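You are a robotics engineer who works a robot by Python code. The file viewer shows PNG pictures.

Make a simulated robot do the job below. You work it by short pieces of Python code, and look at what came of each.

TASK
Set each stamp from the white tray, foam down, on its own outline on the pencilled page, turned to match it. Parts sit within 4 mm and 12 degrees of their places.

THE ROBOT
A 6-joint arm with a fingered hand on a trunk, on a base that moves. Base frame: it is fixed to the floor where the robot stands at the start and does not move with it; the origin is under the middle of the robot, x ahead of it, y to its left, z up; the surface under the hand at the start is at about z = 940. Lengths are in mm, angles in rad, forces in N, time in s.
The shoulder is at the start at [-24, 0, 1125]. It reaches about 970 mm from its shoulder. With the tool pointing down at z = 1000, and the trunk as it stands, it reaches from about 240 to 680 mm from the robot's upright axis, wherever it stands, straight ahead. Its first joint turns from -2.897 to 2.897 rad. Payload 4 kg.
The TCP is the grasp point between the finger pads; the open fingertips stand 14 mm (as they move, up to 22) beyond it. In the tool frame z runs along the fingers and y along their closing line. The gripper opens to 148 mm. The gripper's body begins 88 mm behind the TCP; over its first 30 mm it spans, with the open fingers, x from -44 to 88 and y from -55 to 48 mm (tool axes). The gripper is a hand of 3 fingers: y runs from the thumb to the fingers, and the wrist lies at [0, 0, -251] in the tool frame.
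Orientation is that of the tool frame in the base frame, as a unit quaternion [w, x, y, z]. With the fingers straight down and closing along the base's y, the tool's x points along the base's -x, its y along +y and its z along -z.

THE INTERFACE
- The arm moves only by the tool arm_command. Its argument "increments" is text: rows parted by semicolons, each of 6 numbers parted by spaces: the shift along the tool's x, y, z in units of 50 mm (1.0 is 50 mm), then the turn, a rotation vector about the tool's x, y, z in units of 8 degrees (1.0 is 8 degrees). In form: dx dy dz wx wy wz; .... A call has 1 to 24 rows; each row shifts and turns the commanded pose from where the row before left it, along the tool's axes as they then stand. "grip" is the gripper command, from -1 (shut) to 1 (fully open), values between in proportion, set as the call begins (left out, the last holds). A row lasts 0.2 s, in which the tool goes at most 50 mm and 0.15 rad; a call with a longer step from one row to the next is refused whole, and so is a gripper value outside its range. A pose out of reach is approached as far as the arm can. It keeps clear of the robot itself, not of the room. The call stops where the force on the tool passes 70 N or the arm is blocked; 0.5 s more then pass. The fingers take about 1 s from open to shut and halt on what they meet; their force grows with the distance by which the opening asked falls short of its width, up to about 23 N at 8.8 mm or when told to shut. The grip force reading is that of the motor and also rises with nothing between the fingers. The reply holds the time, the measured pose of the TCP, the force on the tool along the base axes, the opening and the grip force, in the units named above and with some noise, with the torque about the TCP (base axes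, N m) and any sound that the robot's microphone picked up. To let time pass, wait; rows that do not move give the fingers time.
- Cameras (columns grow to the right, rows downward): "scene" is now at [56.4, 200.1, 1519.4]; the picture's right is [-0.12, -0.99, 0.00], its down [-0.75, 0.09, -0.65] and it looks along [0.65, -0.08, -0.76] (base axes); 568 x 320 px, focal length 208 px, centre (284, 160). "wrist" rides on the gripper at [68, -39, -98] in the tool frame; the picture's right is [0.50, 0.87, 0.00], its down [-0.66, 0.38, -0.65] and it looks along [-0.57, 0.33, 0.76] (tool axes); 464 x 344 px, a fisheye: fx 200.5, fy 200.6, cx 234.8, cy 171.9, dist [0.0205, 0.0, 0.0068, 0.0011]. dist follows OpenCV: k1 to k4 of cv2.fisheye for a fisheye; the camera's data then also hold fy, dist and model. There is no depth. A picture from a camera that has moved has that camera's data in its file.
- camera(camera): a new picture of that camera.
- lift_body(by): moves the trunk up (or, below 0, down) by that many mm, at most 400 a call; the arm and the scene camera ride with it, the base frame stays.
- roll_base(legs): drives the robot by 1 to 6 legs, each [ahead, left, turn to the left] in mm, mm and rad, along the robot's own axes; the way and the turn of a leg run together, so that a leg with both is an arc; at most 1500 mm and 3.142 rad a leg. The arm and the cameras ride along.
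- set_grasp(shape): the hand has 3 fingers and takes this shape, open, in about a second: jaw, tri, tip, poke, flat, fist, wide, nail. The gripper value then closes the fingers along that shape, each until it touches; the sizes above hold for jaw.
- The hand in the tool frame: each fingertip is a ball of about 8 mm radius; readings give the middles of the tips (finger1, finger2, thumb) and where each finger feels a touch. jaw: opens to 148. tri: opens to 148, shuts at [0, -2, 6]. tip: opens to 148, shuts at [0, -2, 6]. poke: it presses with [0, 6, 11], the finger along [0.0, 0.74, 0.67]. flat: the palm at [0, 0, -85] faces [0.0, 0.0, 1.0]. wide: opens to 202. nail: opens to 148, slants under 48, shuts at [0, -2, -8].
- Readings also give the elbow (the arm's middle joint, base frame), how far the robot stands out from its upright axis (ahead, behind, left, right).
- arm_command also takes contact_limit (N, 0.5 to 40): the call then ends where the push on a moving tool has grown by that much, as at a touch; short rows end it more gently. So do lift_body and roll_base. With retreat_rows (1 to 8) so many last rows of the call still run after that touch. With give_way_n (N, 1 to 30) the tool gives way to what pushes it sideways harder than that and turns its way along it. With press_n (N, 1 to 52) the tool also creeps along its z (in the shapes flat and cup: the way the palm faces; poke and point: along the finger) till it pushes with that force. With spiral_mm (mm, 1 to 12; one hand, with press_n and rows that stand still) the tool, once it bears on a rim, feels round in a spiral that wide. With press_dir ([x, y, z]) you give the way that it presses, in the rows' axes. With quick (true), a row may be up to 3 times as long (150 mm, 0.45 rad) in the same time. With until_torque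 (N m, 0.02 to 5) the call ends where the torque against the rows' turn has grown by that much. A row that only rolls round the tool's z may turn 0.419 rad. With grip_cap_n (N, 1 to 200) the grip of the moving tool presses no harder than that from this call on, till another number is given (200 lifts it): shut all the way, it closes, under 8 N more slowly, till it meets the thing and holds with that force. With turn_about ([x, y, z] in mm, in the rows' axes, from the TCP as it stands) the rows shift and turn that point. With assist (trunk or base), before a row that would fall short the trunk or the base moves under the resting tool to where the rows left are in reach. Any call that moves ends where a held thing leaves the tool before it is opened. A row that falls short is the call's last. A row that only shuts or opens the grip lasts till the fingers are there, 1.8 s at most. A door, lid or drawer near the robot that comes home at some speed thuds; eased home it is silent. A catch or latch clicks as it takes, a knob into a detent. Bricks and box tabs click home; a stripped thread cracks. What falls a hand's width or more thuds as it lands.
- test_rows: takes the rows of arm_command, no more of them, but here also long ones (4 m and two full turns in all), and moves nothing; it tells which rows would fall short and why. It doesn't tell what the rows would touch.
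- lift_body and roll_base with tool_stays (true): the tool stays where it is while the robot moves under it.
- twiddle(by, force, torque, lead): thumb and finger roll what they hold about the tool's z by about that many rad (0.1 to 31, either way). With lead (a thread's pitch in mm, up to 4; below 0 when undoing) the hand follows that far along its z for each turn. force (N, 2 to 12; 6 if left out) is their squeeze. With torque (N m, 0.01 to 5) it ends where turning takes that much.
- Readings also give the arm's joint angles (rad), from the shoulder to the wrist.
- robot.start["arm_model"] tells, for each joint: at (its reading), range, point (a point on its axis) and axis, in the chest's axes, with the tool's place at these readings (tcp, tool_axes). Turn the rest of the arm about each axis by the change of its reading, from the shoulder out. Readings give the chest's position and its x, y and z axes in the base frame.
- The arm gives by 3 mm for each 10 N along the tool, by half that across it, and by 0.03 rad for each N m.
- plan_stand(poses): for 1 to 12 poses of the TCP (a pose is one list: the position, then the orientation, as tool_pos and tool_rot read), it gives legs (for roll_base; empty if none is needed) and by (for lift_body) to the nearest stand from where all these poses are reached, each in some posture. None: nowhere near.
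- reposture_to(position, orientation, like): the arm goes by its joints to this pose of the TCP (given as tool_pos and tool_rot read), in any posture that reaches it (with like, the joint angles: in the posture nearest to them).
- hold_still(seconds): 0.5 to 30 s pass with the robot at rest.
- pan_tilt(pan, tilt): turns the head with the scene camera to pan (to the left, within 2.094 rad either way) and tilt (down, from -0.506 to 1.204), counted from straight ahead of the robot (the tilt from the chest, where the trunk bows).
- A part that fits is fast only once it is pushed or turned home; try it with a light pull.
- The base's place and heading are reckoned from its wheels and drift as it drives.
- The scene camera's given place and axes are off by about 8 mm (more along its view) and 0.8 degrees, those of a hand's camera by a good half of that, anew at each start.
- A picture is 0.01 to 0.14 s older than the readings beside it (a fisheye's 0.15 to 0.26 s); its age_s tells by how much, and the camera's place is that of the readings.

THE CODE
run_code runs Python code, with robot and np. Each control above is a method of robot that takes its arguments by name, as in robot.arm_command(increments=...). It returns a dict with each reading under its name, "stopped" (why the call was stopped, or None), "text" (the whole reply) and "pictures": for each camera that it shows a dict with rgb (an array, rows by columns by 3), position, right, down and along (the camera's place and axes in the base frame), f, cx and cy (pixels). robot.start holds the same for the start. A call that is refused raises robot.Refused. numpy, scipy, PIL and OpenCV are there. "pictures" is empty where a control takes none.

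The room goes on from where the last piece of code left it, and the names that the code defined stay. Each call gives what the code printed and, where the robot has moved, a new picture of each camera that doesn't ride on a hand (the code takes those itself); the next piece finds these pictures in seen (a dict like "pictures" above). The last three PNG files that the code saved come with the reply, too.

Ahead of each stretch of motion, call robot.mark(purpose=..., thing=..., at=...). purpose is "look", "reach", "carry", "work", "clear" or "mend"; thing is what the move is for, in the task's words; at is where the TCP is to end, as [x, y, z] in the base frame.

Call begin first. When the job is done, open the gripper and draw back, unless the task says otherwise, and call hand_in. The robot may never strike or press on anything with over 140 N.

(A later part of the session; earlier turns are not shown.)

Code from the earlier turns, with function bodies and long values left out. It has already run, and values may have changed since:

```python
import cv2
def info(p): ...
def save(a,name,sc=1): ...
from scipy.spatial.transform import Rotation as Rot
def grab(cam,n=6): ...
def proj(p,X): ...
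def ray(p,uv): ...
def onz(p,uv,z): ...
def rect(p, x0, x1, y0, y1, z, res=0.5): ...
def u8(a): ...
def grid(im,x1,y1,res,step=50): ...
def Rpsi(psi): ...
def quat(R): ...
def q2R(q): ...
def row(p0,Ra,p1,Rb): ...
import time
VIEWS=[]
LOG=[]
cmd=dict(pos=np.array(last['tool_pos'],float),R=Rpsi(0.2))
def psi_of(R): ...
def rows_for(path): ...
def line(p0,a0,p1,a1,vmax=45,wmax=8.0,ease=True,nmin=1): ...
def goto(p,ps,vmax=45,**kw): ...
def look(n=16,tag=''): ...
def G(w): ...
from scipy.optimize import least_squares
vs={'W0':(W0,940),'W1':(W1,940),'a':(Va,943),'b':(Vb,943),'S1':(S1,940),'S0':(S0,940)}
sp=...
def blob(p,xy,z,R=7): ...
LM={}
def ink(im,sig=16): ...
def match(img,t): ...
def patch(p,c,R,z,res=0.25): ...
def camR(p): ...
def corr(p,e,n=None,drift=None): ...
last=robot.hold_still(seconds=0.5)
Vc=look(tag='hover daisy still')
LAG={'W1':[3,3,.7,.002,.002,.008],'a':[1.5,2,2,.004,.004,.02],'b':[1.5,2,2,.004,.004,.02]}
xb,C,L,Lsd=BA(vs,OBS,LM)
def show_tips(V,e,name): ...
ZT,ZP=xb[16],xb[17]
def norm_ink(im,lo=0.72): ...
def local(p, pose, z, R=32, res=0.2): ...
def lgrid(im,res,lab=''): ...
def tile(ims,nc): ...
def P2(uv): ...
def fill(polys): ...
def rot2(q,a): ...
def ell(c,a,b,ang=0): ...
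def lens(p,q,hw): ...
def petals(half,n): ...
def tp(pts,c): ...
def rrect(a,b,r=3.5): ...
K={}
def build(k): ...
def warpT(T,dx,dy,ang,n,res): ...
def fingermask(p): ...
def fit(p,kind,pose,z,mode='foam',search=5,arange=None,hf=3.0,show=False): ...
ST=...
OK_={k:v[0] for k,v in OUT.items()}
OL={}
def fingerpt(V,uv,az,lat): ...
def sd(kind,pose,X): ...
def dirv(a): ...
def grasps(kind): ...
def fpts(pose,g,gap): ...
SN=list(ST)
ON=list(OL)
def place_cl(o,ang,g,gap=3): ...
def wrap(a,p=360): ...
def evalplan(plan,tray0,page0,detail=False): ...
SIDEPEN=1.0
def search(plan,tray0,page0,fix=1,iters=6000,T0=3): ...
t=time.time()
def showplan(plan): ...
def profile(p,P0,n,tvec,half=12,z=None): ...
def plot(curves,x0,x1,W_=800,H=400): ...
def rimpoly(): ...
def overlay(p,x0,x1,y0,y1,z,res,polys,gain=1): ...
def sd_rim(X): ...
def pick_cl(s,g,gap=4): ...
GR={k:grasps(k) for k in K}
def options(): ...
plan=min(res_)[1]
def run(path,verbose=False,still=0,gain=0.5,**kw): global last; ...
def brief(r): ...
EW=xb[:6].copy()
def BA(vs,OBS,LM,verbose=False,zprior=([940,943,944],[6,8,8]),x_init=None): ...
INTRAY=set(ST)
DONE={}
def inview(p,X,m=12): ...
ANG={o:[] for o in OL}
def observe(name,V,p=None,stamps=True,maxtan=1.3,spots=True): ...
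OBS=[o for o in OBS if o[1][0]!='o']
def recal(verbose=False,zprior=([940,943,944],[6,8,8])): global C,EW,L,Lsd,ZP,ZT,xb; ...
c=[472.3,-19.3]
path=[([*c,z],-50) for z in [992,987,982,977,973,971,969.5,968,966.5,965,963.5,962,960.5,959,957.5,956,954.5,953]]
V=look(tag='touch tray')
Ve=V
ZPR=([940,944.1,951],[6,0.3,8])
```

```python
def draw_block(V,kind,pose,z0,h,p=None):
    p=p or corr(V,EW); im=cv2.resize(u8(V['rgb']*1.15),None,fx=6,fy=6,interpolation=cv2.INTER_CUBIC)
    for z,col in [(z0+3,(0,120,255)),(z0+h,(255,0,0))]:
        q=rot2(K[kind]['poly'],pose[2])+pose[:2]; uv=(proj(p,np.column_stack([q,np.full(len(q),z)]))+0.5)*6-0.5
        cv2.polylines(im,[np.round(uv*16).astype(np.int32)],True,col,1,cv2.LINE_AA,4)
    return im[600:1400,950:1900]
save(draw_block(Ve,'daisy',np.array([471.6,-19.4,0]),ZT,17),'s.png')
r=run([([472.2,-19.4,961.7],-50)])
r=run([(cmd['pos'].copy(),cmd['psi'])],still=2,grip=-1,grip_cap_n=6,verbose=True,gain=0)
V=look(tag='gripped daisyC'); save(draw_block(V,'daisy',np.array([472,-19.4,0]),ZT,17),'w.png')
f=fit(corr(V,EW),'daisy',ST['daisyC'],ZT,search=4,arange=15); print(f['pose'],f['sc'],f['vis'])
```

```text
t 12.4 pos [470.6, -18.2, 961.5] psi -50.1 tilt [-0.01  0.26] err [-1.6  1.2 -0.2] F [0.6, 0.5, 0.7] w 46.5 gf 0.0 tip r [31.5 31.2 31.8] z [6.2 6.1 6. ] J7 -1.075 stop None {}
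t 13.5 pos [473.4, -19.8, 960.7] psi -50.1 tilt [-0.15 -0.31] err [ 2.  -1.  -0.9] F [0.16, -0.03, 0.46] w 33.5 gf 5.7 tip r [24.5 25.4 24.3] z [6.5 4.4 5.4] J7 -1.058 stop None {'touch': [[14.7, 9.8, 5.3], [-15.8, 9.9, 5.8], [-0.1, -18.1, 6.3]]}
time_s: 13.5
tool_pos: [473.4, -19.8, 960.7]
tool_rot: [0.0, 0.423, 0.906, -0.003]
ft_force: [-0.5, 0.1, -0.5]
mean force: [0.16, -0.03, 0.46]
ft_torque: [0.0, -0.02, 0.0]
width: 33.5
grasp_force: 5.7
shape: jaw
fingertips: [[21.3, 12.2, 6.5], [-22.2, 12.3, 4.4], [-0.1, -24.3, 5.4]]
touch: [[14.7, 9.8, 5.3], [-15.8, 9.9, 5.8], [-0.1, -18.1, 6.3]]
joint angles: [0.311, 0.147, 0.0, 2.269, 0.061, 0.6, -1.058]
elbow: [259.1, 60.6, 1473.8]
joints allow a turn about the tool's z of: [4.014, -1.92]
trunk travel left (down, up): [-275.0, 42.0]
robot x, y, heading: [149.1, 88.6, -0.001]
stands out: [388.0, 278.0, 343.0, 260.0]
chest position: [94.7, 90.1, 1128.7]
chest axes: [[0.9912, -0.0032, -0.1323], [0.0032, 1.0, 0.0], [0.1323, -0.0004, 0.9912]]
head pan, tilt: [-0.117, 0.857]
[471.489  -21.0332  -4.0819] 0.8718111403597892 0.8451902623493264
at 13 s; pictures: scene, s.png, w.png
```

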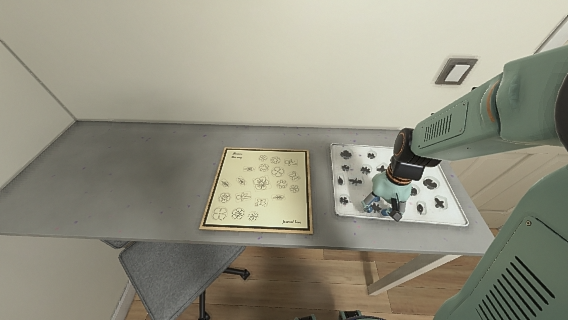

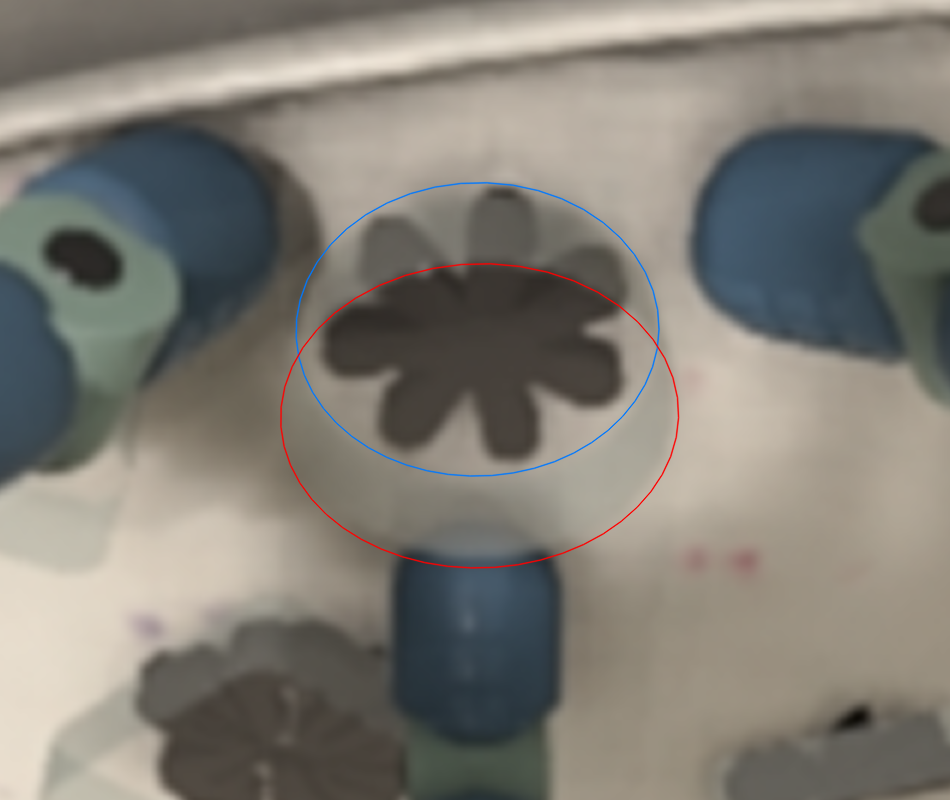

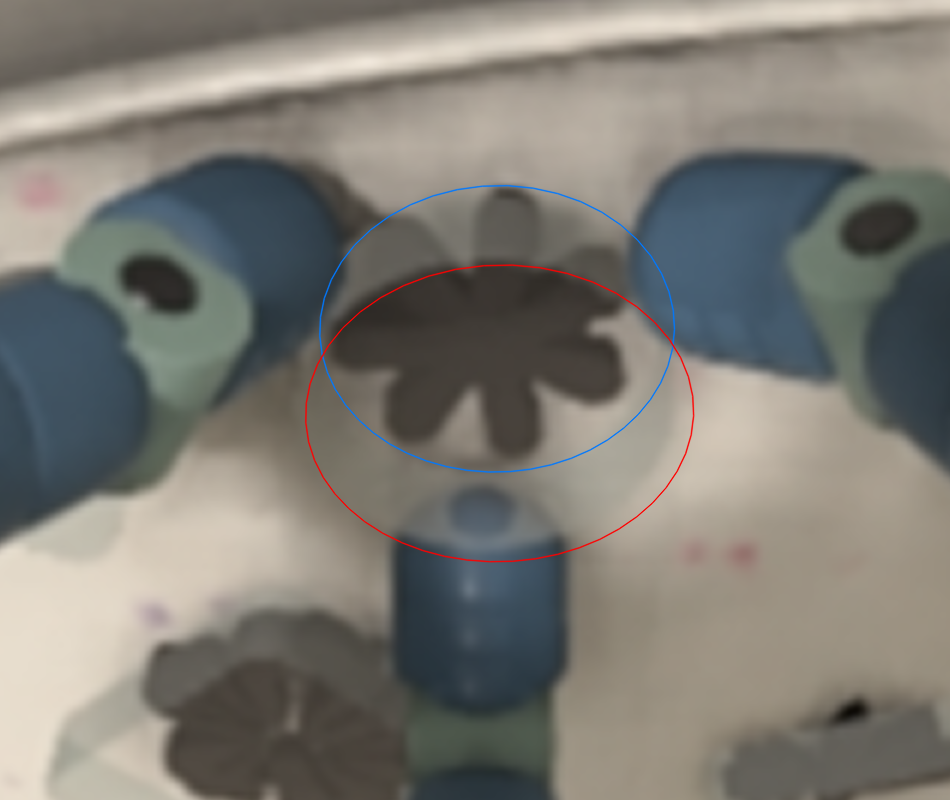

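```python
Es=[(v['tool_R'].T@(v['position']-v['tool_pos']),v['tool_R'].T@camR(v)) for v in VIEWS]
for e in Es: print(e[0].round(2),Rot.from_matrix(e[1]@Es[0][1].T).as_rotvec().round(4))
Et=np.mean([e[0] for e in Es],0); ER=Rot.from_matrix([e[1] for e in Es]).mean().as_matrix()
def virtual(V,pos=(0,0,0),psi=0):
    R=Rpsi(psi); q=dict(V); M=R@ER; fingermask(V); q['fm']=V['fm']; q.update(position=np.array(pos)+R@Et,right=M[:,0],down=M[:,1],along=M[:,2]); return corr(q,EW)
def inhand(V,kind,guess,dz,show='hand',arange=14):
    f=fit(virtual(V),kind,guess,-dz,search=4,arange=arange,show=show); return f
dz=960.9-ZT
f=inhand(V,'daisy',(0,0,-3.5+50),dz); print(f['pose'],f['sc'],f['vis']); HAND=f['pose']
def tcp_for(target,hand,n,psi_near):
    ps=psi_near+wrap(target[2]-hand[2]-psi_near,360/n)
    return np.array(target[:2])-rot2(hand[:2],ps),ps
xy,ps=tcp_for(OL[11],HAND,7,-46); print(xy,ps)
def arc(p0,a0,p1,a1,ztop,vmax=42,wmax=8.0,up=14,down=0,n_max=22):
    # rise, cross and sink on one rounded path
    p0=np.array(p0,float);p1=np.array(p1,float);D=np.linalg.norm((p1-p0)[:2])
    pre=[(p0+[0,0,h],a0) for h in ([up*0.35,up] if up else [])]
    q0=p0+[0,0,up]
    for n in range(2,60):
        w=np.ones(n)
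        if n>=3: w[0]=0.45;w[-1]=0.4
        if n>=6: w[1]=0.85;w[-2]=0.8
        s=np.cumsum(w)/w.sum()
        zl=q0[2]+(p1[2]-q0[2])*s; hump=np.clip(ztop-zl,0,None)*np.minimum(1,np.minimum(s*D/45,(1-s)*D/60))**0.6*(s<0.9999)
        P=np.column_stack([q0[:2]+np.outer(s,(p1-q0)[:2]),zl+hump])
        if np.linalg.norm(np.diff(np.vstack([q0,P]),axis=0),axis=1).max()<=vmax and abs(a1-a0)*w.max()/w.sum()<=wmax: break
    return pre+[(p,a0+(a1-a0)*t) for p,t in zip(P,s)]
def go(path,still=2,**kw):
    path=list(path)+[path[-1]]*still
    while len(path)>24:
        run(path[:20],gain=0,**kw); path=path[20:]; kw.pop('grip',None)
    return run(path,gain=0.25,**kw)
robot.mark(purpose='carry',thing='daisy stamp to its outline on the page',at=[float(xy[0]),float(xy[1]),968])
go(arc(cmd['pos'],cmd['psi'],[*xy,ZP+dz+28],ps,1015,up=20))
V=look(tag='over 11')
f=inhand(V,'daisy',HAND,dz); print(f['pose'],f['sc'],f['vis'])
save(u8(V['rgb']),'s.png',3); save(grid(rect(corr(V,EW),450,740,160,480,ZP,0.25),740,480,0.25,10),'w.png')
```

```text
[ 68.84 -39.27 -98.12] [0. 0. 0.]
[ 67.52 -38.98 -98.67] [-0.0009 -0.0013 -0.0002]
[  66.93  -38.92 -100.09] [ 0.0004 -0.0018  0.0001]
[  66.57  -38.61 -100.03] [ 0.002  -0.0015 -0.0004]
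[ 67.93 -37.93 -98.61] [ 0.0007 -0.0018 -0.0014]
[ 67.31 -38.84 -98.46] [-0.0016 -0.0004 -0.0003]
[ 68.62 -41.34 -99.25] [-0.0007 -0.0016  0.0016]
[ 0.4623  0.0608 45.9636] 0.8830335398218532 0.8473634428943012
[585.7079 253.8226] -47.225569653002644
t 16.3 pos [585.2, 253.2, 993.9] psi -47.1 tilt [-0.03 -0.36] err [-0.5 -0.6 -1.8] F [0.56, 0.42, -0.32] w 33.6 gf 6.0 tip r [24.5 25.4 23.3] z [6.5 4.4 5. ] J7 -0.351 stop None {'touch': [[14.8, 10.4, 6.1], [-15.9, 9.4, 5.2], [0.6, -17.5, 5.2]]}
[ 0.5824  0.5771 45.1039] 0.8231274292143759 0.8395178444812101
at 16 s; pictures: scene, s.png, w.png
```

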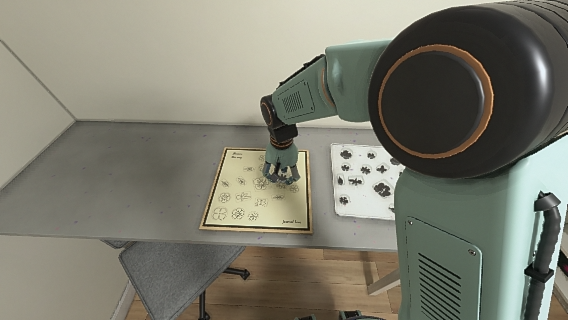

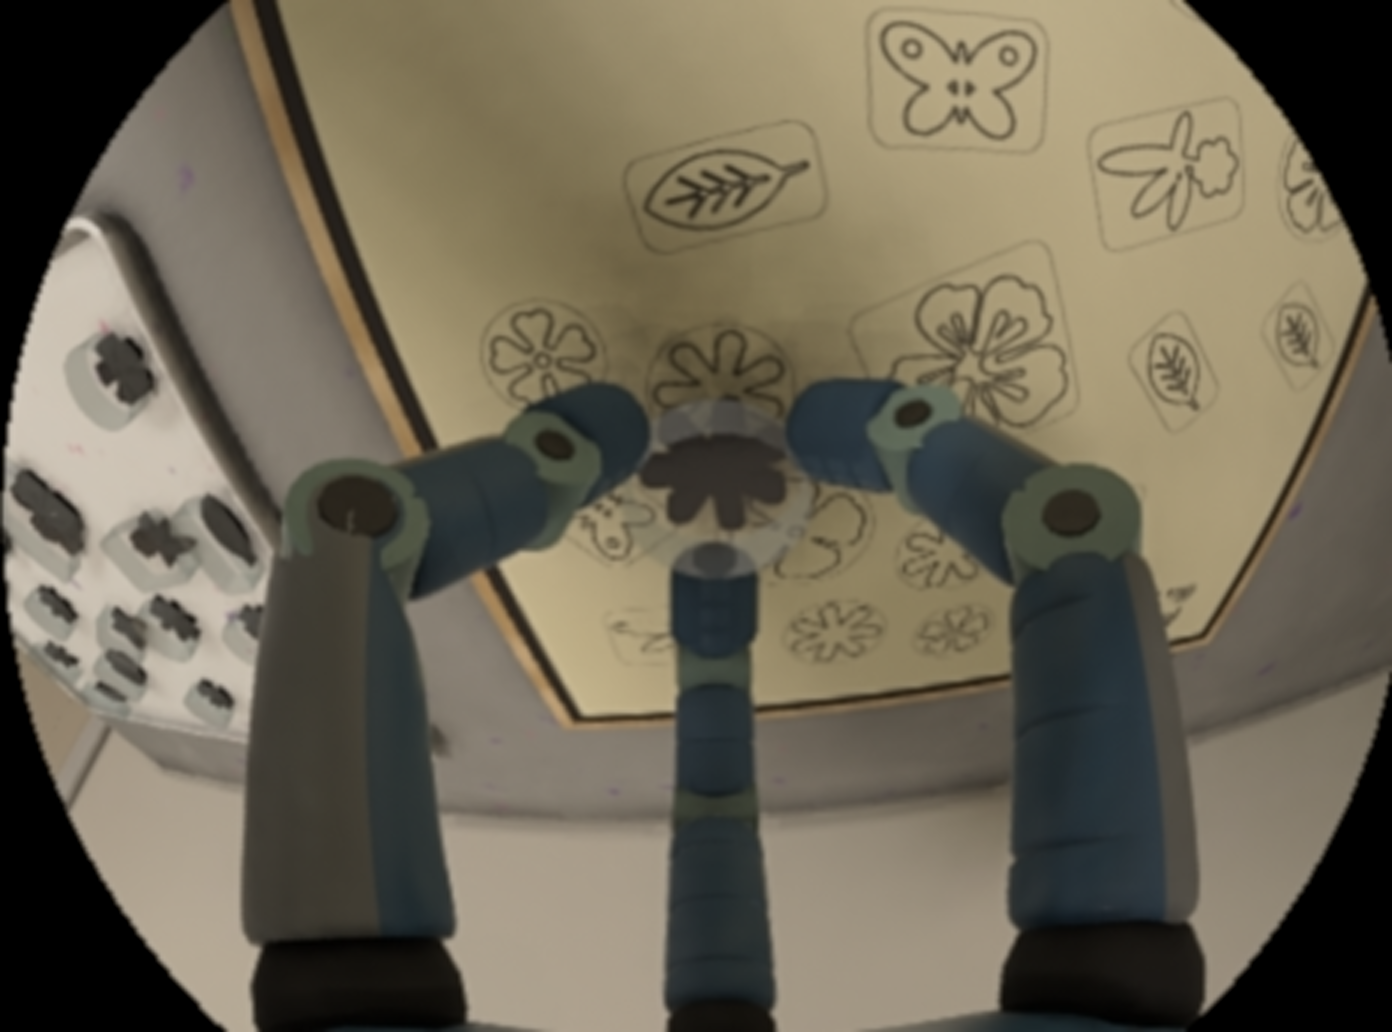

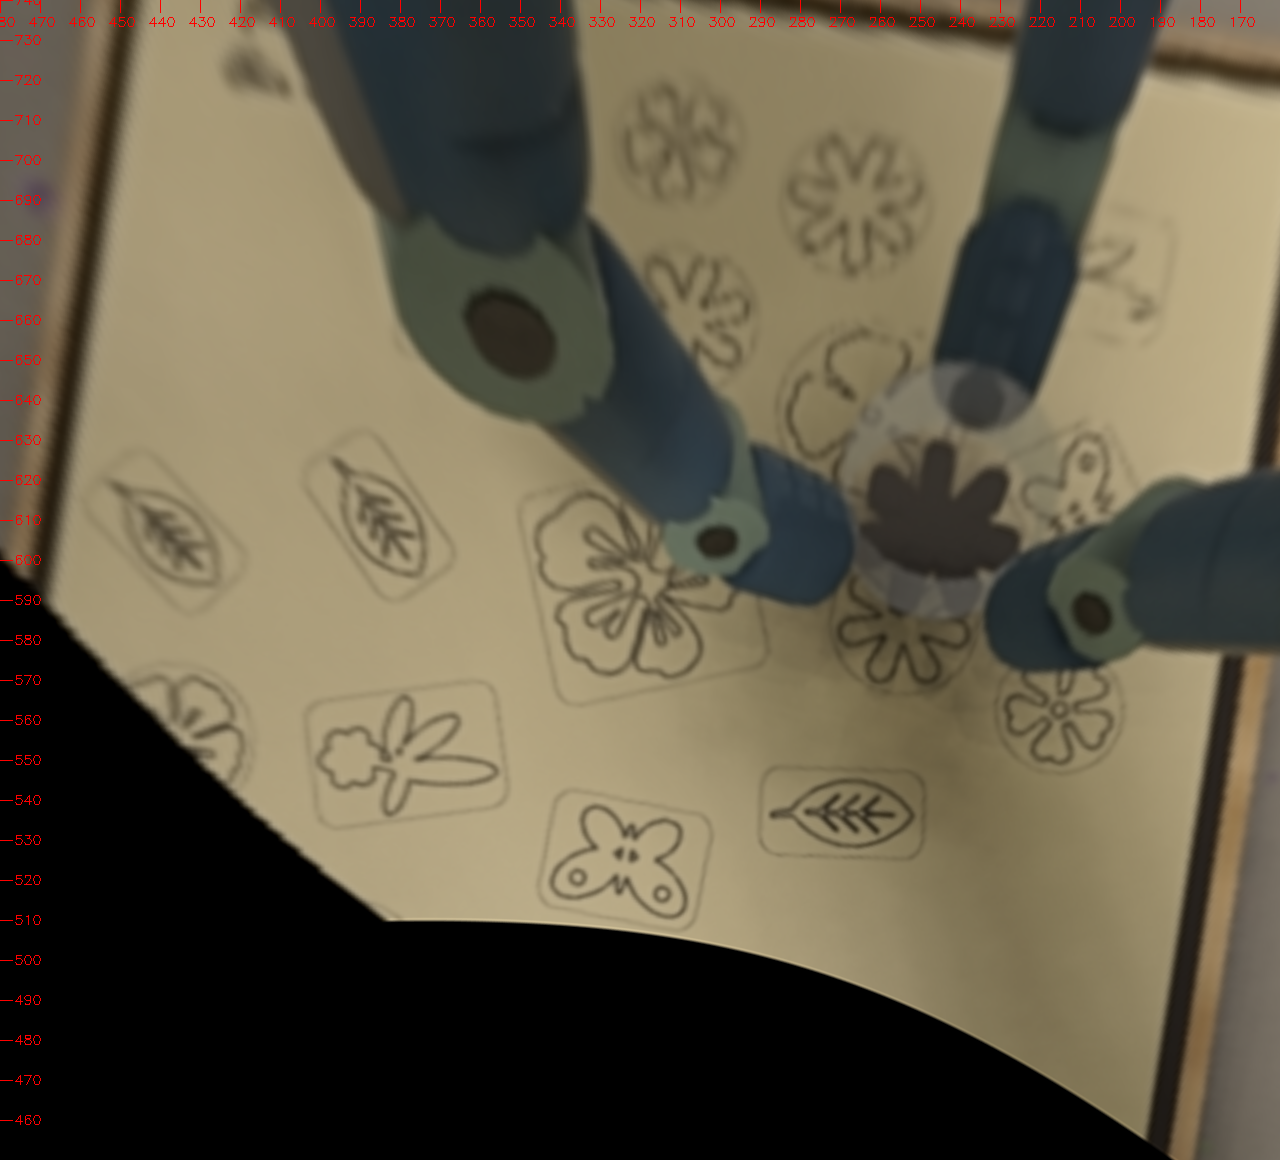

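```python
INTRAY.discard('daisyC')
DEF=[.7,.7,.7,.0015,.0015,.0015]
for v in ['c','d','e','f']: LAG[v]=DEF
print(observe('f',V,maxtan=1.6)); recal(True,ZPR)
def toolpose(p):
    R=camR(p)@Rot.from_rotvec(EW[3:]).as_matrix().T; t=p['position']-R@EW[:3]; Rt=R@ER.T; return t-Rt@Et,Rt
for v in 'cdef':
    t,R=toolpose(C[v]); print(v,'vision',t.round(1),'%.1f'%psi_of(R),np.degrees(R[:2,2]).round(2),'reading',vs[v][0]['tool_pos'],'cam',toolpose(corr(vs[v][0],EW))[0].round(1))
print(OL[11],cmd['pos'])
f=fit(C['f'],'daisy',OL[11],ZP,'ink',search=3,arange=10,show='11'); print(f['pose'],f['sc'],f['vis'])
```

```text
7
cost 107 288
wrist [-1.971  -4.9971 11.1304 -0.0032  0.001   0.0008] [0.7469 0.7306 0.6739 0.0014 0.002  0.0022]
scene [-1.2655  1.8516  1.8012 -0.0073 -0.0004 -0.012 ]
z [939.6373 944.2243 951.1562] [0.4162 0.2977 0.5853]
W0 41 rms 0.13 max 0.65 [-0.0562  0.0702 -0.1719  0.      0.0012  0.0003]
W1 33 rms 0.10 max 0.33 [-0.8148 -1.6412  1.0577  0.0011 -0.0001  0.0021]
a 30 rms 0.08 max 0.18 [ 0.1734  1.5313  2.5691  0.0005 -0.0015  0.0222]
b 10 rms 0.05 max 0.10 [-0.4377  0.1223  0.0313  0.0018  0.0063  0.012 ]
S1 43 rms 0.13 max 0.71 [-0.0569  0.0718  0.0379  0.0003  0.      0.0007]
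S0 8 rms 0.07 max 0.11 [ 0.0569 -0.0659 -0.0493 -0.0004  0.0001 -0.0005]
c 17 rms 0.15 max 0.49 [-0.1483  0.1442 -0.8141 -0.0006 -0.0005 -0.0002]
d 5 rms 0.10 max 0.24 [ 0.134  -0.2592 -0.5368  0.0001  0.0002 -0.0007]
e 2 rms 0.05 max 0.06 [-0.0594 -0.0343  0.384   0.     -0.     -0.0001]
f 7 rms 0.08 max 0.17 [ 0.3481 -0.1969 -0.5212 -0.001  -0.0005  0.0004]
c vision [ 495.5    7.  1015.9] -100.5 [0.33 0.02] reading [ 495.5    8.1 1015.7] cam [ 495.6    6.9 1016.6]
d vision [471.5 -19.6 996.2] -50.0 [-0.13  0.26] reading [470.6 -20.3 997.2] cam [471.4 -19.3 996.8]
e vision [472.9 -19.4 959. ] -50.0 [-0.01  0.25] reading [472.4 -19.4 959.2] cam [472.9 -19.3 958.6]
f vision [586.3 252.1 994.4] -47.0 [-0.12 -0.28] reading [585.2 253.2 993.9] cam [585.9 252.4 994.9]
[585.3529 254.0153  -1.2619] [585.5809 253.667  995.2223]
[585.2063 253.9306  -0.7272] 0.5371777652424767 0.9326467803030303
at 16 s; pictures: none, as the robot has not moved
```

```python
HAND=np.array([0.5,0.3,45.6])
xy,ps=tcp_for(OL[11],HAND,7,-46); act,Ra=toolpose(C['f'])
tgt=xy+0.6*(cmd['pos'][:2]-act[:2]); print(xy,ps,tgt)
def descend(xy,ps,zc,over=3.5):
    z0=cmd['pos'][2]; p0=cmd['pos'][:2].copy(); a0=cmd['psi']; zs=list(np.arange(z0-5,zc+3,-5))+list(np.arange(zc+2,zc-over-0.1,-1.5))
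    return [([*(p0+(xy-p0)*min(1,(i+1)/3)),z],a0+(ps-a0)*min(1,(i+1)/3)) for i,z in enumerate(zs)]
r=run(descend(tgt,ps,ZP+dz),contact_limit=2.0)
V=look(tag='down 11')
print(observe('g',V,maxtan=1.8)); LAG['g']=DEF; recal(False,ZPR); act,Ra=toolpose(C['g']); print('vision',act,psi_of(Ra))
f=fit(C['g'],'daisy',OL[11],ZP,search=4,arange=14,show='set'); print(f['pose']-OL[11],f['sc'],f['vis'])
save(u8(V['rgb']),'s.png',3); save(f['im'],'w.png',2)
```

```text
[584.7921 254.175 ] -46.86193854701583 [584.3625 255.1152]
t 18.6 pos [584.1, 255.3, 966.8] psi -46.7 tilt [ 0.01 -0.26] err [-0.3  0.2  1.5] F [-0.6, 0.1, 0.2] w 34.6 gf 6.1 tip r [23.4 24.3 23.3] z [5.1 5.2 5. ] J7 -0.353 stop stopped in row 8: the force on the tool changed by as much as was asked; the commanded pose now lies on the row's line, as far along as the tool got {'touch': [[15.0, 9.3, 4.9], [-16.3, 10.3, 4.6], [-0.4, -18.4, 4.8]], 'stopped in row 8': "the force on the tool changed by as much as was asked; the commanded pose now lies on the row's line, as far along as the tool got"}
4
cost 114 296
wrist [-2.1385 -4.786  10.8479 -0.0031  0.0024 -0.0005] [0.7426 0.7137 0.6309 0.0013 0.0018 0.002 ]
scene [-1.0267  1.5797  0.5756 -0.0078 -0.0016 -0.0134]
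z [939.6804 944.2176 950.9442] [0.4125 0.2977 0.5652]
vision [584.7101 253.8778 967.3164] -46.58848519144743
[ 1.9425 -0.9065 -0.4942] 0.7032812775241399 0.8635719347980156
at 19 s; pictures: scene, s.png, w.png
```

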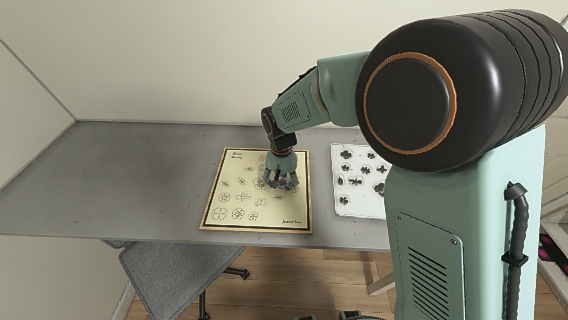

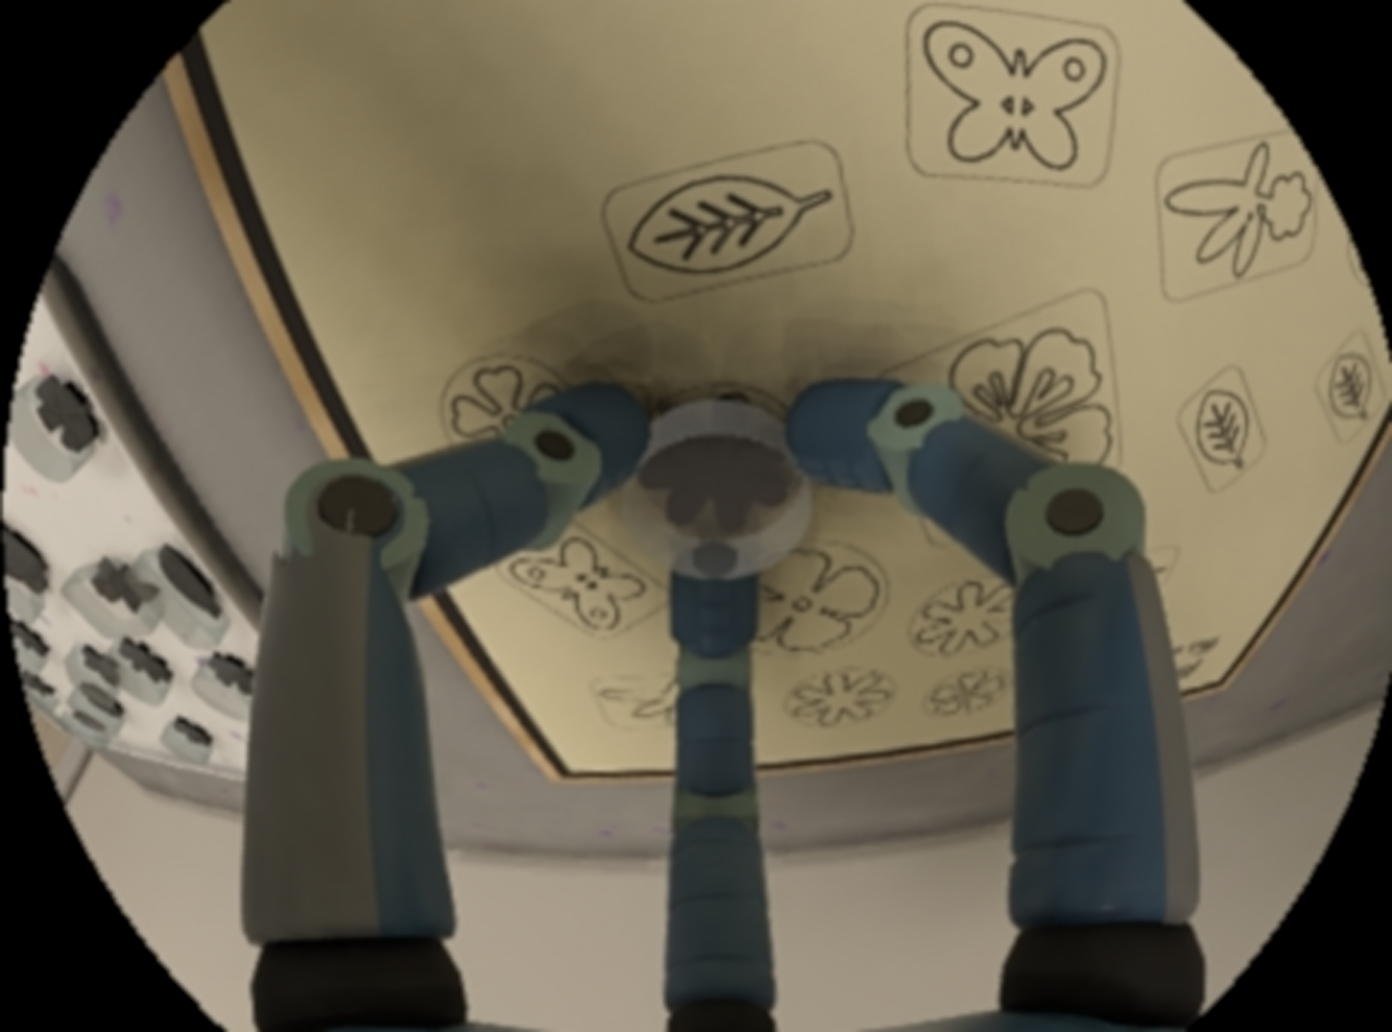

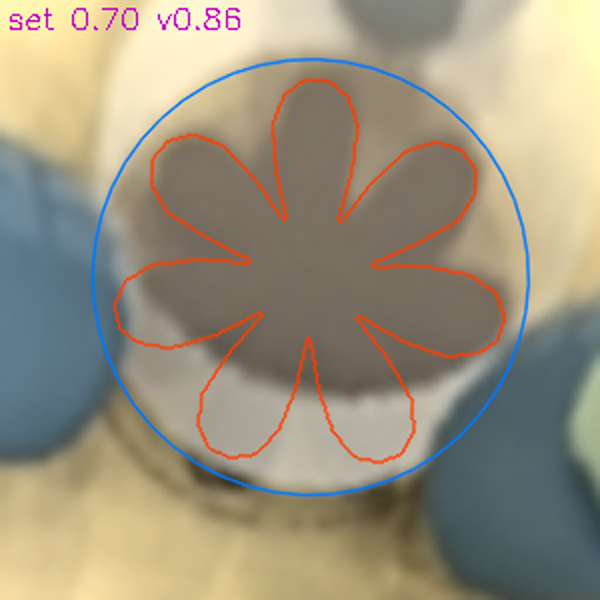

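```python
def fingerpt(V,uv,az,lat):
    p=corr(V,EW); R=ER; o=Et+R@EW[:3]; Rc=R@Rot.from_rotvec(EW[3:]).as_matrix(); d=Rc@camR(p).T@ray(p,(np.array(uv)+0.5)/3-0.5)
    a=np.radians(az); e=np.array([np.cos(a),np.sin(a),0]); nrm=np.array([-np.sin(a),np.cos(a),0]); nrm*=np.sign(nrm@o)
    t=(lat-nrm@o)/(nrm@d); X=o+t*d; return float(round(X@e,1)),float(round(X[2],1))
print('w34 joints',fingerpt(V,(553,444),-90,9.5),fingerpt(V,(357,504),-90,12),fingerpt(V,(912,412),30,9.5),fingerpt(V,(1075,511),30,12))
for q in [(786,420),(797,395),(830,381),(880,379),(900,383),(800,465),(850,490)]: print(q,fingerpt(V,q,30,0),fingerpt(V,q,30,5))
DONE[11]='daisyC'
tray0=np.array([s in INTRAY for s in SN]); page0=np.array([o in DONE for o in ON])
OP=options(); plan=[p for p in plan if p[0] in INTRAY]
res_=[search(plan,tray0,page0,fix=0,iters=12000,T0=5) for i in range(3)]
print([round(r[0],1) for r in res_]); plan=min(res_)[1]; showplan(plan)
```

```text
w34 joints (34.2, -14.5) (53.4, -42.4) (40.2, -9.7) (52.1, -42.8)
(786, 420) (17.1, 19.0) (18.5, 10.9)
(797, 395) (20.7, 26.5) (21.8, 17.8)
(830, 381) (28.6, 26.0) (29.1, 17.4)
(880, 379) (38.4, 18.4) (38.2, 10.3)
(900, 383) (41.6, 14.0) (41.2, 6.3)
(800, 465) (18.0, 2.4) (19.3, -4.5)
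(850, 490) (25.7, -9.9) (26.4, -15.8)
[np.float64(121.3), np.float64(121.3), np.float64(121.3)]
smallC 19 o 105 turn 33 pick 6.1 place 83.3
smallA 12 o 95 turn 5 pick 8.9 place 11.0
flyB 16 end 270 turn 108 pick 7.8 place 10.6
leafB 9 end 180 turn -14 pick 7.0 place 36.2
sprigA 14 side 90 turn -168 pick 3.6 place 15.9
leafA 8 wide 270 turn 50 pick -1.4 place 4.0
roseA 13 o 40 turn 49 pick 10.6 place 7.3
flyA 7 end 270 turn -92 pick 6.2 place 1.5
bigA 10 end 90 turn -10 pick 19.6 place 4.9
daisyB 5 o 25 turn -3 pick 13.2 place 14.0
roseB 18 o 10 turn 65 pick 21.6 place 9.8
cloverA 17 o 30 turn 51 pick 8.2 place 6.5
smallB 1 o 95 turn 41 pick 11.0 place 10.4
daisyA 2 o 80 turn 56 pick 76.5 place 0.9
sprigB 3 end 180 turn -178 pick 8.7 place 9.2
leafC 15 end 180 turn -67 pick 25.1 place 4.0
cloverB 6 o 30 turn 26 pick 13.4 place -1.9
leafD 4 end 0 turn 29 pick -1.5 place 8.3
at 19 s; pictures: none, as the robot has not moved
```

```python
def evalplan(plan,tray0,page0,detail=False):
    tr=tray0.copy();pg=page0.copy();tot=0;det=[]
    for s,o in plan:
        q=OP[s,o]; a=q['pc'][:,tr].min(1); b=q['qc'][:,pg].min(1) if pg.any() else np.full(len(a),99.)
        c=0.2*np.clip(7-a,0,None)**2+0.12*np.clip(7-b,0,None)**2+2.5*np.clip(2-b,0,None)**2+(np.abs(q['d']-20)/90)**2+q['pen']*SIDEPEN-0.02*np.minimum(a,20)-0.02*np.minimum(b,20)
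        i=c.argmin(); tot+=c[i]; tr[SN.index(s)]=False; pg[ON.index(o)]=True
        if detail: det.append((s,o,GR[s[:-1]][q['gi'][i]],q['d'][i],a[i],b[i]))
    return det if detail else tot
for k in K:
    if 'rad' in K[k]: GR[k]=[dict(phi=p,c=np.zeros(2),r=K[k]['rad']+8,type='o') for p in range(0,120,3)]
OP=options()
res_=[search(plan,tray0,page0,fix=0,iters=12000,T0=12) for i in range(3)]
print([round(r[0],1) for r in res_]); plan=min(res_)[1]; showplan(plan)
def drawplan(plan):
    res=0.25; im=np.full((1200,1300,3),255,np.uint8); T=lambda q:np.round(np.stack([(490-q[:,1])/res,(750-q[:,0])/res],1)).astype(np.int32)
    for o in OL:
        cv2.polylines(im,[T(rot2(K[OK_[o]]['poly'],OL[o][2])+OL[o][:2])],True,(0,0,0),2)
        cv2.putText(im,str(o),tuple(int(v) for v in T(OL[o][None,:2])[0]),0,0.8,(0,0,0),2)
    for i,(s,o,g,d,a,b) in enumerate(evalplan(plan,tray0,page0,True)):
        if b<6:
            X,rr=fpts((*OL[o][:2],ST[s][2]+d),g,3); col=[(255,0,0),(0,160,0),(0,0,255),(200,0,200),(0,170,170),(160,120,0)][i%6]
            for x,r_ in zip(T(X),rr): cv2.circle(im,tuple(int(v) for v in x),int(r_/res),col,1)
            cv2.putText(im,'#%d'%i,tuple(int(v) for v in T(OL[o][None,:2])[0]+[-30,30]),0,0.8,col,2)
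    return im
save(drawplan(plan),'w.png')
```

```text
[np.float64(105.3), np.float64(105.3), np.float64(104.6)]
flyB 16 end 90 turn 108 pick 14.1 place 46.7
smallA 1 o 18 turn 8 pick 18.5 place 81.2
daisyA 5 o 42 turn 6 pick 8.6 place 10.7
roseB 18 o 33 turn -7 pick 7.5 place 20.1
daisyB 2 o 63 turn -4 pick 8.5 place 0.9
sprigB 3 end 180 turn -178 pick 8.7 place 21.0
sprigA 14 end 0 turn -168 pick 4.3 place 7.9
leafD 4 end 0 turn 29 pick -1.5 place 16.7
bigA 10 end 180 turn -10 pick 8.5 place 4.9
leafB 9 end 180 turn -14 pick 7.0 place 3.1
leafA 8 wide 270 turn 50 pick -1.4 place 4.0
roseA 13 o 42 turn 49 pick 11.5 place 6.9
smallC 12 o 102 turn -10 pick 6.2 place 7.4
cloverA 17 o 30 turn 51 pick 8.2 place 6.5
smallB 19 o 27 turn 9 pick 22.9 place 6.1
leafC 15 end 180 turn -67 pick 25.1 place 4.0
flyA 7 end 270 turn -92 pick 77.8 place 1.5
cloverB 6 o 30 turn 26 pick 13.4 place -1.9
at 19 s; pictures: w.png
```

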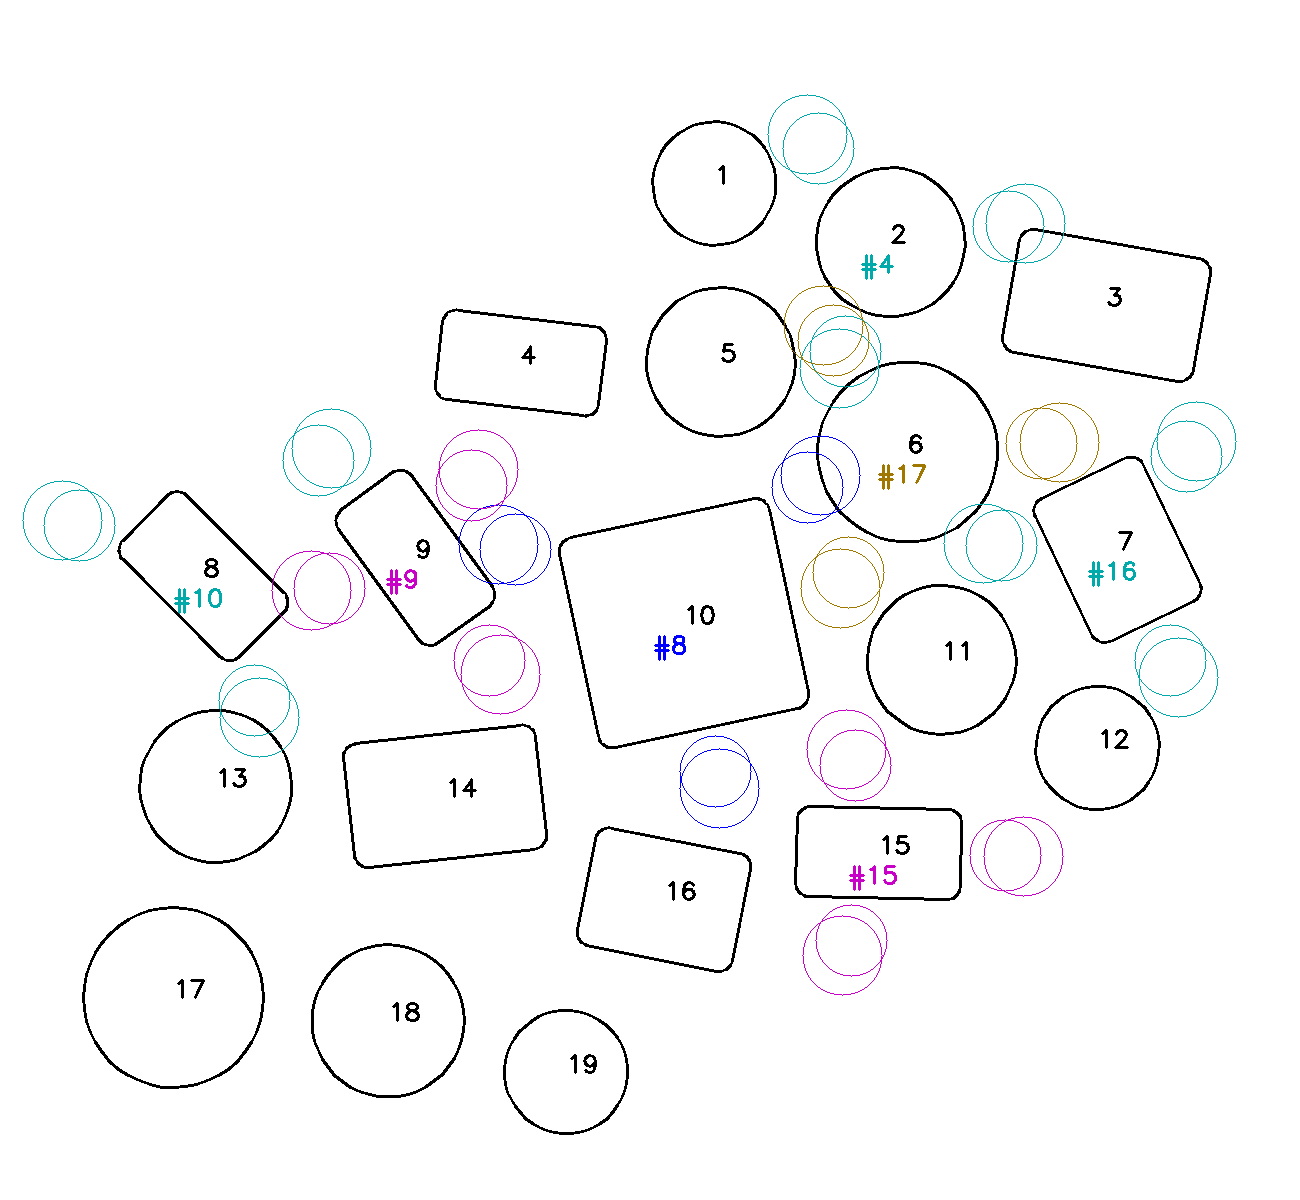

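```python
def run(path,verbose=False,still=0,gain=0.25,**kw):
    global last
    path=list(path)+[path[-1]]*still
    r=robot.arm_command(increments=rows_for(path),**kw)
    cmd['pos']=np.array(path[-1][0],float);cmd['psi']=path[-1][1];cmd['R']=Rpsi(cmd['psi'])
    last=r; LOG.append((dict(cmd),{k:v for k,v in r.items() if k!='pictures'}))
    brief(r)
    if verbose: print(r['text'])
    e=np.array(r['tool_pos'])-cmd['pos']
    if r['stopped']:
        if 'changed by as much' in r['stopped'] and np.linalg.norm(e[:2])<3: cmd['pos'][2]=r['tool_pos'][2]; return r
        cmd['pos']=np.array(r['tool_pos'],float); cmd['R']=q2R(r['tool_rot']); cmd['psi']+=wrap(psi_of(cmd['R'])-cmd['psi']); raise RuntimeError(r['text'])
    cmd['pos']=cmd['pos']+gain*e
    dR=Rot.from_matrix(q2R(r['tool_rot'])@cmd['R'].T).as_rotvec(); cmd['R']=Rot.from_rotvec(dR*gain*0.8).as_matrix()@cmd['R']
    cmd['psi']+=wrap(psi_of(cmd['R'])-cmd['psi'])
    return r
def brief(r):
    R=q2R(r['tool_rot']); tilt=np.degrees(np.arcsin(R[:2,2])); tp_=np.array(r['fingertips'])
    print('t',r['time_s'],'pos',r['tool_pos'],'psi %.1f'%psi_of(R),'tilt',tilt.round(1),'err',(np.array(r['tool_pos'])-cmd['pos']).round(1),'F',r.get('mean force',r['ft_force']),'w',r['width'],'gf',r['grasp_force'],'r',np.hypot(tp_[:,0],tp_[:,1]).round(1),'J7',r['joint angles'][-1],'stop',(r['stopped'] or '')[:40], {k:r[k] for k in r if k not in robot.start and k not in('pictures','mean force') and not k.startswith(('joints allow','stopped in'))})
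def azi(xy): return np.degrees(np.arctan2(xy[1]-90,xy[0]-125))
def J7(xy,ps): return azi(xy)-ps-89.4
def refresh():
    global tray0,page0,OP,plan
    tray0=np.array([s in INTRAY for s in SN]); page0=np.array([o in DONE for o in ON]); plan=[p for p in plan if p[0] in INTRAY]; OP=options()
JOB={}
def nextjob():
    refresh(); s,o,g,d,a,b=evalplan(plan,tray0,page0,True)[0]
    base=wrap(ST[s][2]+g['phi']-30,120); cands=[]
    for ps in base+120*np.arange(-3,3):
        for dd in ([d] if abs(d)<120 else [d,d-360*np.sign(d)]):
            j1,j2=J7(ST[s],ps),J7(OL[o],ps+dd)
            if max(abs(j1),abs(j2))<155: cands.append((abs(ps-cmd['psi'])+abs(dd)+0.4*abs(j2),ps,dd))
    _,ps,d=min(cands); JOB.clear(); JOB.update(s=s,o=o,kind=s[:-1],g=g,d=d,psi=ps,rel=ST[s][2]-ps)
    print('NEXT',s,'->',o,g['type'],g['phi'],'psi %.0f turn %.0f clear %.1f %.1f'%(ps,d,a,b))
def pickxy(): s=JOB['s']; return ST[s][:2]+rot2(JOB['g']['c'],ST[s][2])
NAMES={'fly':'butterfly','big':'big flower','small':'small flower','daisy':'daisy','rose':'rose','clover':'clover','sprig':'sprig','leaf':'leaf'}
PLACED={}
def check_scene(os_,show=True):
    S=grab('scene',6); p=corr(S,xb[6:12]); offs=[]
    for o in OL:
        if o not in DONE and inview(p,[*OL[o][:2],ZP]) and len(offs)<8:
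            f=fit(p,OK_[o],OL[o],ZP,'ink',search=3,arange=6)
            if f['sc']>0.5: offs.append(f['pose'][:2]-OL[o][:2])
    off=np.median(offs,0) if offs else np.zeros(2); ims=[]
    for o in os_:
        f=fit(p,OK_[o],OL[o],ZP,search=6,arange=20,show='%d'%o); e=f['pose']-OL[o]-[*off,0]; ims.append(f['im']); PLACED[o]=e
        print('scene check',o,OK_[o],e.round(1),'sc %.2f vis %.2f'%(f['sc'],f['vis']))
    return p,ims
def leave_and_reach(wrel,prev=None):
    prevkind=JOB.get('kind','daisy'); nextjob(); xy=pickxy(); g=JOB['g']
    p0=cmd['pos'].copy(); a0=cmd['psi']
    robot.mark(purpose='clear',thing=NAMES[prevkind]+' stamp on its outline',at=[float(p0[0]),float(p0[1]),float(p0[2]+24)])
    run([(p0,a0),(p0+[0,0,7],a0),(p0+[0,0,24],a0)],grip=G(wrel),gain=0)
    robot.mark(purpose='reach',thing=NAMES[JOB['kind']]+' stamp in the white tray',at=[float(xy[0]),float(xy[1]),float(ZT+17.5)])
    go(arc(cmd['pos'],a0,[*xy,ZT+50],JOB['psi'],1015,up=0),grip=G(2*(g['r']-8+JOB.get('gap',4))))
    return hover_look(prev)
NV=[0]
def addview(V,**kw):
    NV[0]+=1; nm='v%d'%NV[0]; LAG[nm]=DEF; n=observe(nm,V,**kw); return nm,n
def pnp(nm):
    V=vs[nm][0]; ob=[o for o in OBS if o[0]==nm and o[1] in LM]; zz={'table':xb[15],'tray':ZT,'page':ZP,'foam':ZT+1.5}
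    if not ob: return corr(V,EW)
    X=np.array([[*LM[o[1]][1],zz[LM[o[1]][0]]] for o in ob]); uv=np.array([o[2] for o in ob]); sg=np.array([o[3] for o in ob])[:,None]+0.15
    s=least_squares(lambda n:np.concatenate([((proj(corr(V,EW,n),X)-uv)/sg).ravel(),n/DEF]),np.zeros(6),loss='soft_l1',x_scale=DEF)
    return corr(V,EW,s.x)
def hover_look(prev=None):
    V=look(tag='hover '+JOB['s']); s=JOB['s']; nm,n=addview(V); p=pnp(nm); act,Ra=toolpose(p)
    f=fit(p,JOB['kind'],ST[s],ZT,search=6,show=s); n_=K[JOB['kind']]['n']; f['pose'][2]=ST[s][2]+wrap(f['pose'][2]-ST[s][2],360/n_)
    print('landmarks',n,'vision tcp-cmd',(act-cmd['pos']).round(1),'| stamp',f['pose'].round(1),'moved',(f['pose']-ST[s]).round(1),'sc %.2f vis %.2f'%(f['sc'],f['vis']))
    JOB.update(V=V,p=p,f=f,act=act); ims=[f['im']]
    if prev: ims+=check_scene([prev])[1]
    save(np.vstack([cv2.resize(u8(V['rgb']*1.1),(928,688),interpolation=cv2.INTER_CUBIC),np.hstack([tile(ims,3)[:300],np.zeros((300,28,3),np.uint8)])]),'s.png')
leave_and_reach(45,11)
```

```text
NEXT flyB -> 16 end 90 psi -119 turn 108 clear 14.1 46.7
t 19.6 pos [585.2, 255.3, 990.6] psi -46.7 tilt [ 0.  -0.3] err [ 1.1  0.  -0.2] F [1.3, 0.2, -0.6] w 43.8 gf 0.1 r [28.8 29.5 29.9] J7 -0.356 stop  {}
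t 23.0 pos [465.6, -222.5, 994.5] psi -119.5 tilt [ 0.2 -0. ] err [-0.1 -0.4  0.3] F [-0.09, -0.36, -0.13] w 45.0 gf 0.1 r [29.7 29.5 29.9] J7 -0.34 stop  {}
landmarks 4 vision tcp-cmd [-0.8  0.1  1.6] | stamp [ 466.7 -221.9   62.6] moved [-0.   0.8  1.8] sc 0.82 vis 1.00
scene check 11 daisy [1.8 0.9 0.1] sc 0.93 vis 1.00
at 23 s; pictures: scene, s.png
```

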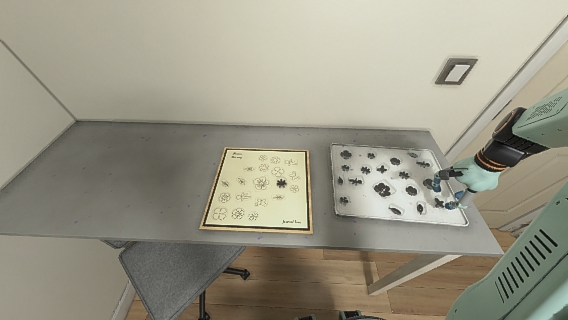

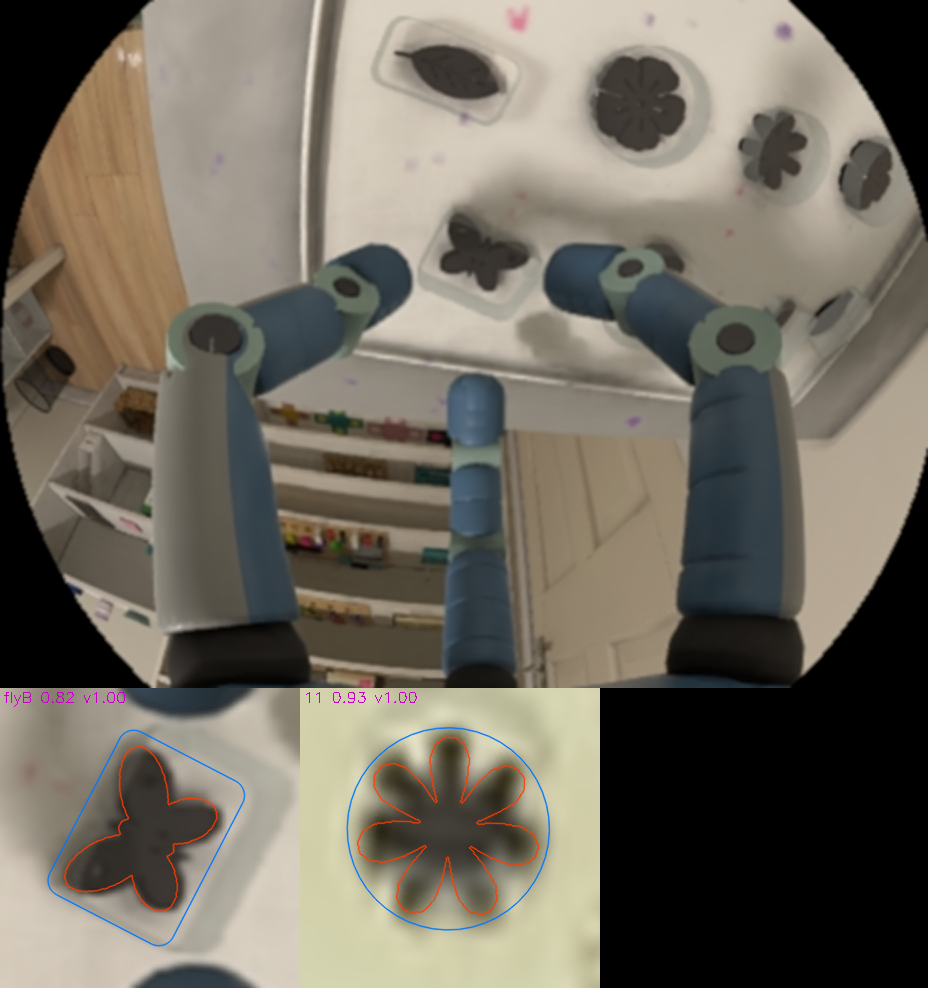

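```python
def pick(h=17.5,cap=6,grip=-1):
    s=JOB['s']; f=JOB['f']; ST[s]=f['pose'].copy(); xy=pickxy()+0.6*(cmd['pos'][:2]-JOB['act'][:2]); ps=ST[s][2]-JOB['rel'] if K[JOB['kind']]['n']==1 else JOB['psi']
    zt=ZT+h+0.4*(cmd['pos'][2]-JOB['act'][2]); p0=cmd['pos'].copy(); a0=cmd['psi']
    path=[([*(p0[:2]+(xy-p0[:2])*u),p0[2]+(zt-p0[2])*w],a0+(ps-a0)*u) for u,w in [(.5,.15),(1,.35),(1,.55),(1,.75),(1,.9),(1,1)]]
    r=run(path,contact_limit=5,gain=0)
    if r['stopped']: print('TOUCHED EARLY'); V=look(); save(u8(V['rgb']),'s.png',3); return False
    r=run([(cmd['pos'].copy(),cmd['psi'])],still=2,grip=grip,grip_cap_n=cap,gain=0)
    V=look(tag='gripped '+s); INTRAY.discard(s); nm,n=addview(V,maxtan=1.6); p=pnp(nm); act,Ra=toolpose(p)
    dz=0.5*(act[2]+r['tool_pos'][2])-ZT
    guess=(*rot2(ST[s][:2]-act[:2],-ps),ST[s][2]-ps)
    f=inhand(V,JOB['kind'],guess,dz,arange=20); JOB.update(hand=f['pose'],dz=dz,w=r['width'],rmax=np.hypot(*np.array(r['fingertips'])[:,:2].T).max())
    print('landmarks',n,'dz %.1f'%dz,'in hand',f['pose'].round(1),'expected',np.round(guess,1),'sc %.2f vis %.2f'%(f['sc'],f['vis']))
    save(np.vstack([cv2.resize(u8(V['rgb'][60:260,130:350]*1.15),(880,800),interpolation=cv2.INTER_CUBIC),np.hstack([f['im'],np.zeros((300,580,3),np.uint8)])]),'s.png')
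    return True
pick()
```

```text
t 24.7 pos [466.4, -221.5, 961.6] psi -117.2 tilt [-0.  -0.2] err [ 0.3 -0.1  0.5] F [-1.6, 0.5, 0.3] w 45.0 gf 0.0 r [29.7 29.5 29.9] J7 -0.38 stop  {}
t 26.0 pos [466.4, -221.6, 961.8] psi -117.2 tilt [ 0.1 -0.2] err [ 0.3 -0.2  0.7] F [-0.02, 0.05, 0.06] w 33.7 gf 6.4 r [22.8 25.6 23.5] J7 -0.38 stop  {'touch': [[14.0, 11.8, 5.2], [-15.6, 11.7, 6.1], [0.1, -16.8, 4.6]]}
landmarks 3 dz 17.6 in hand [  1.6   3.8 177.3] expected [ -0.    2.1 180. ] sc 0.72 vis 0.77
at 26 s; pictures: scene, s.png
```

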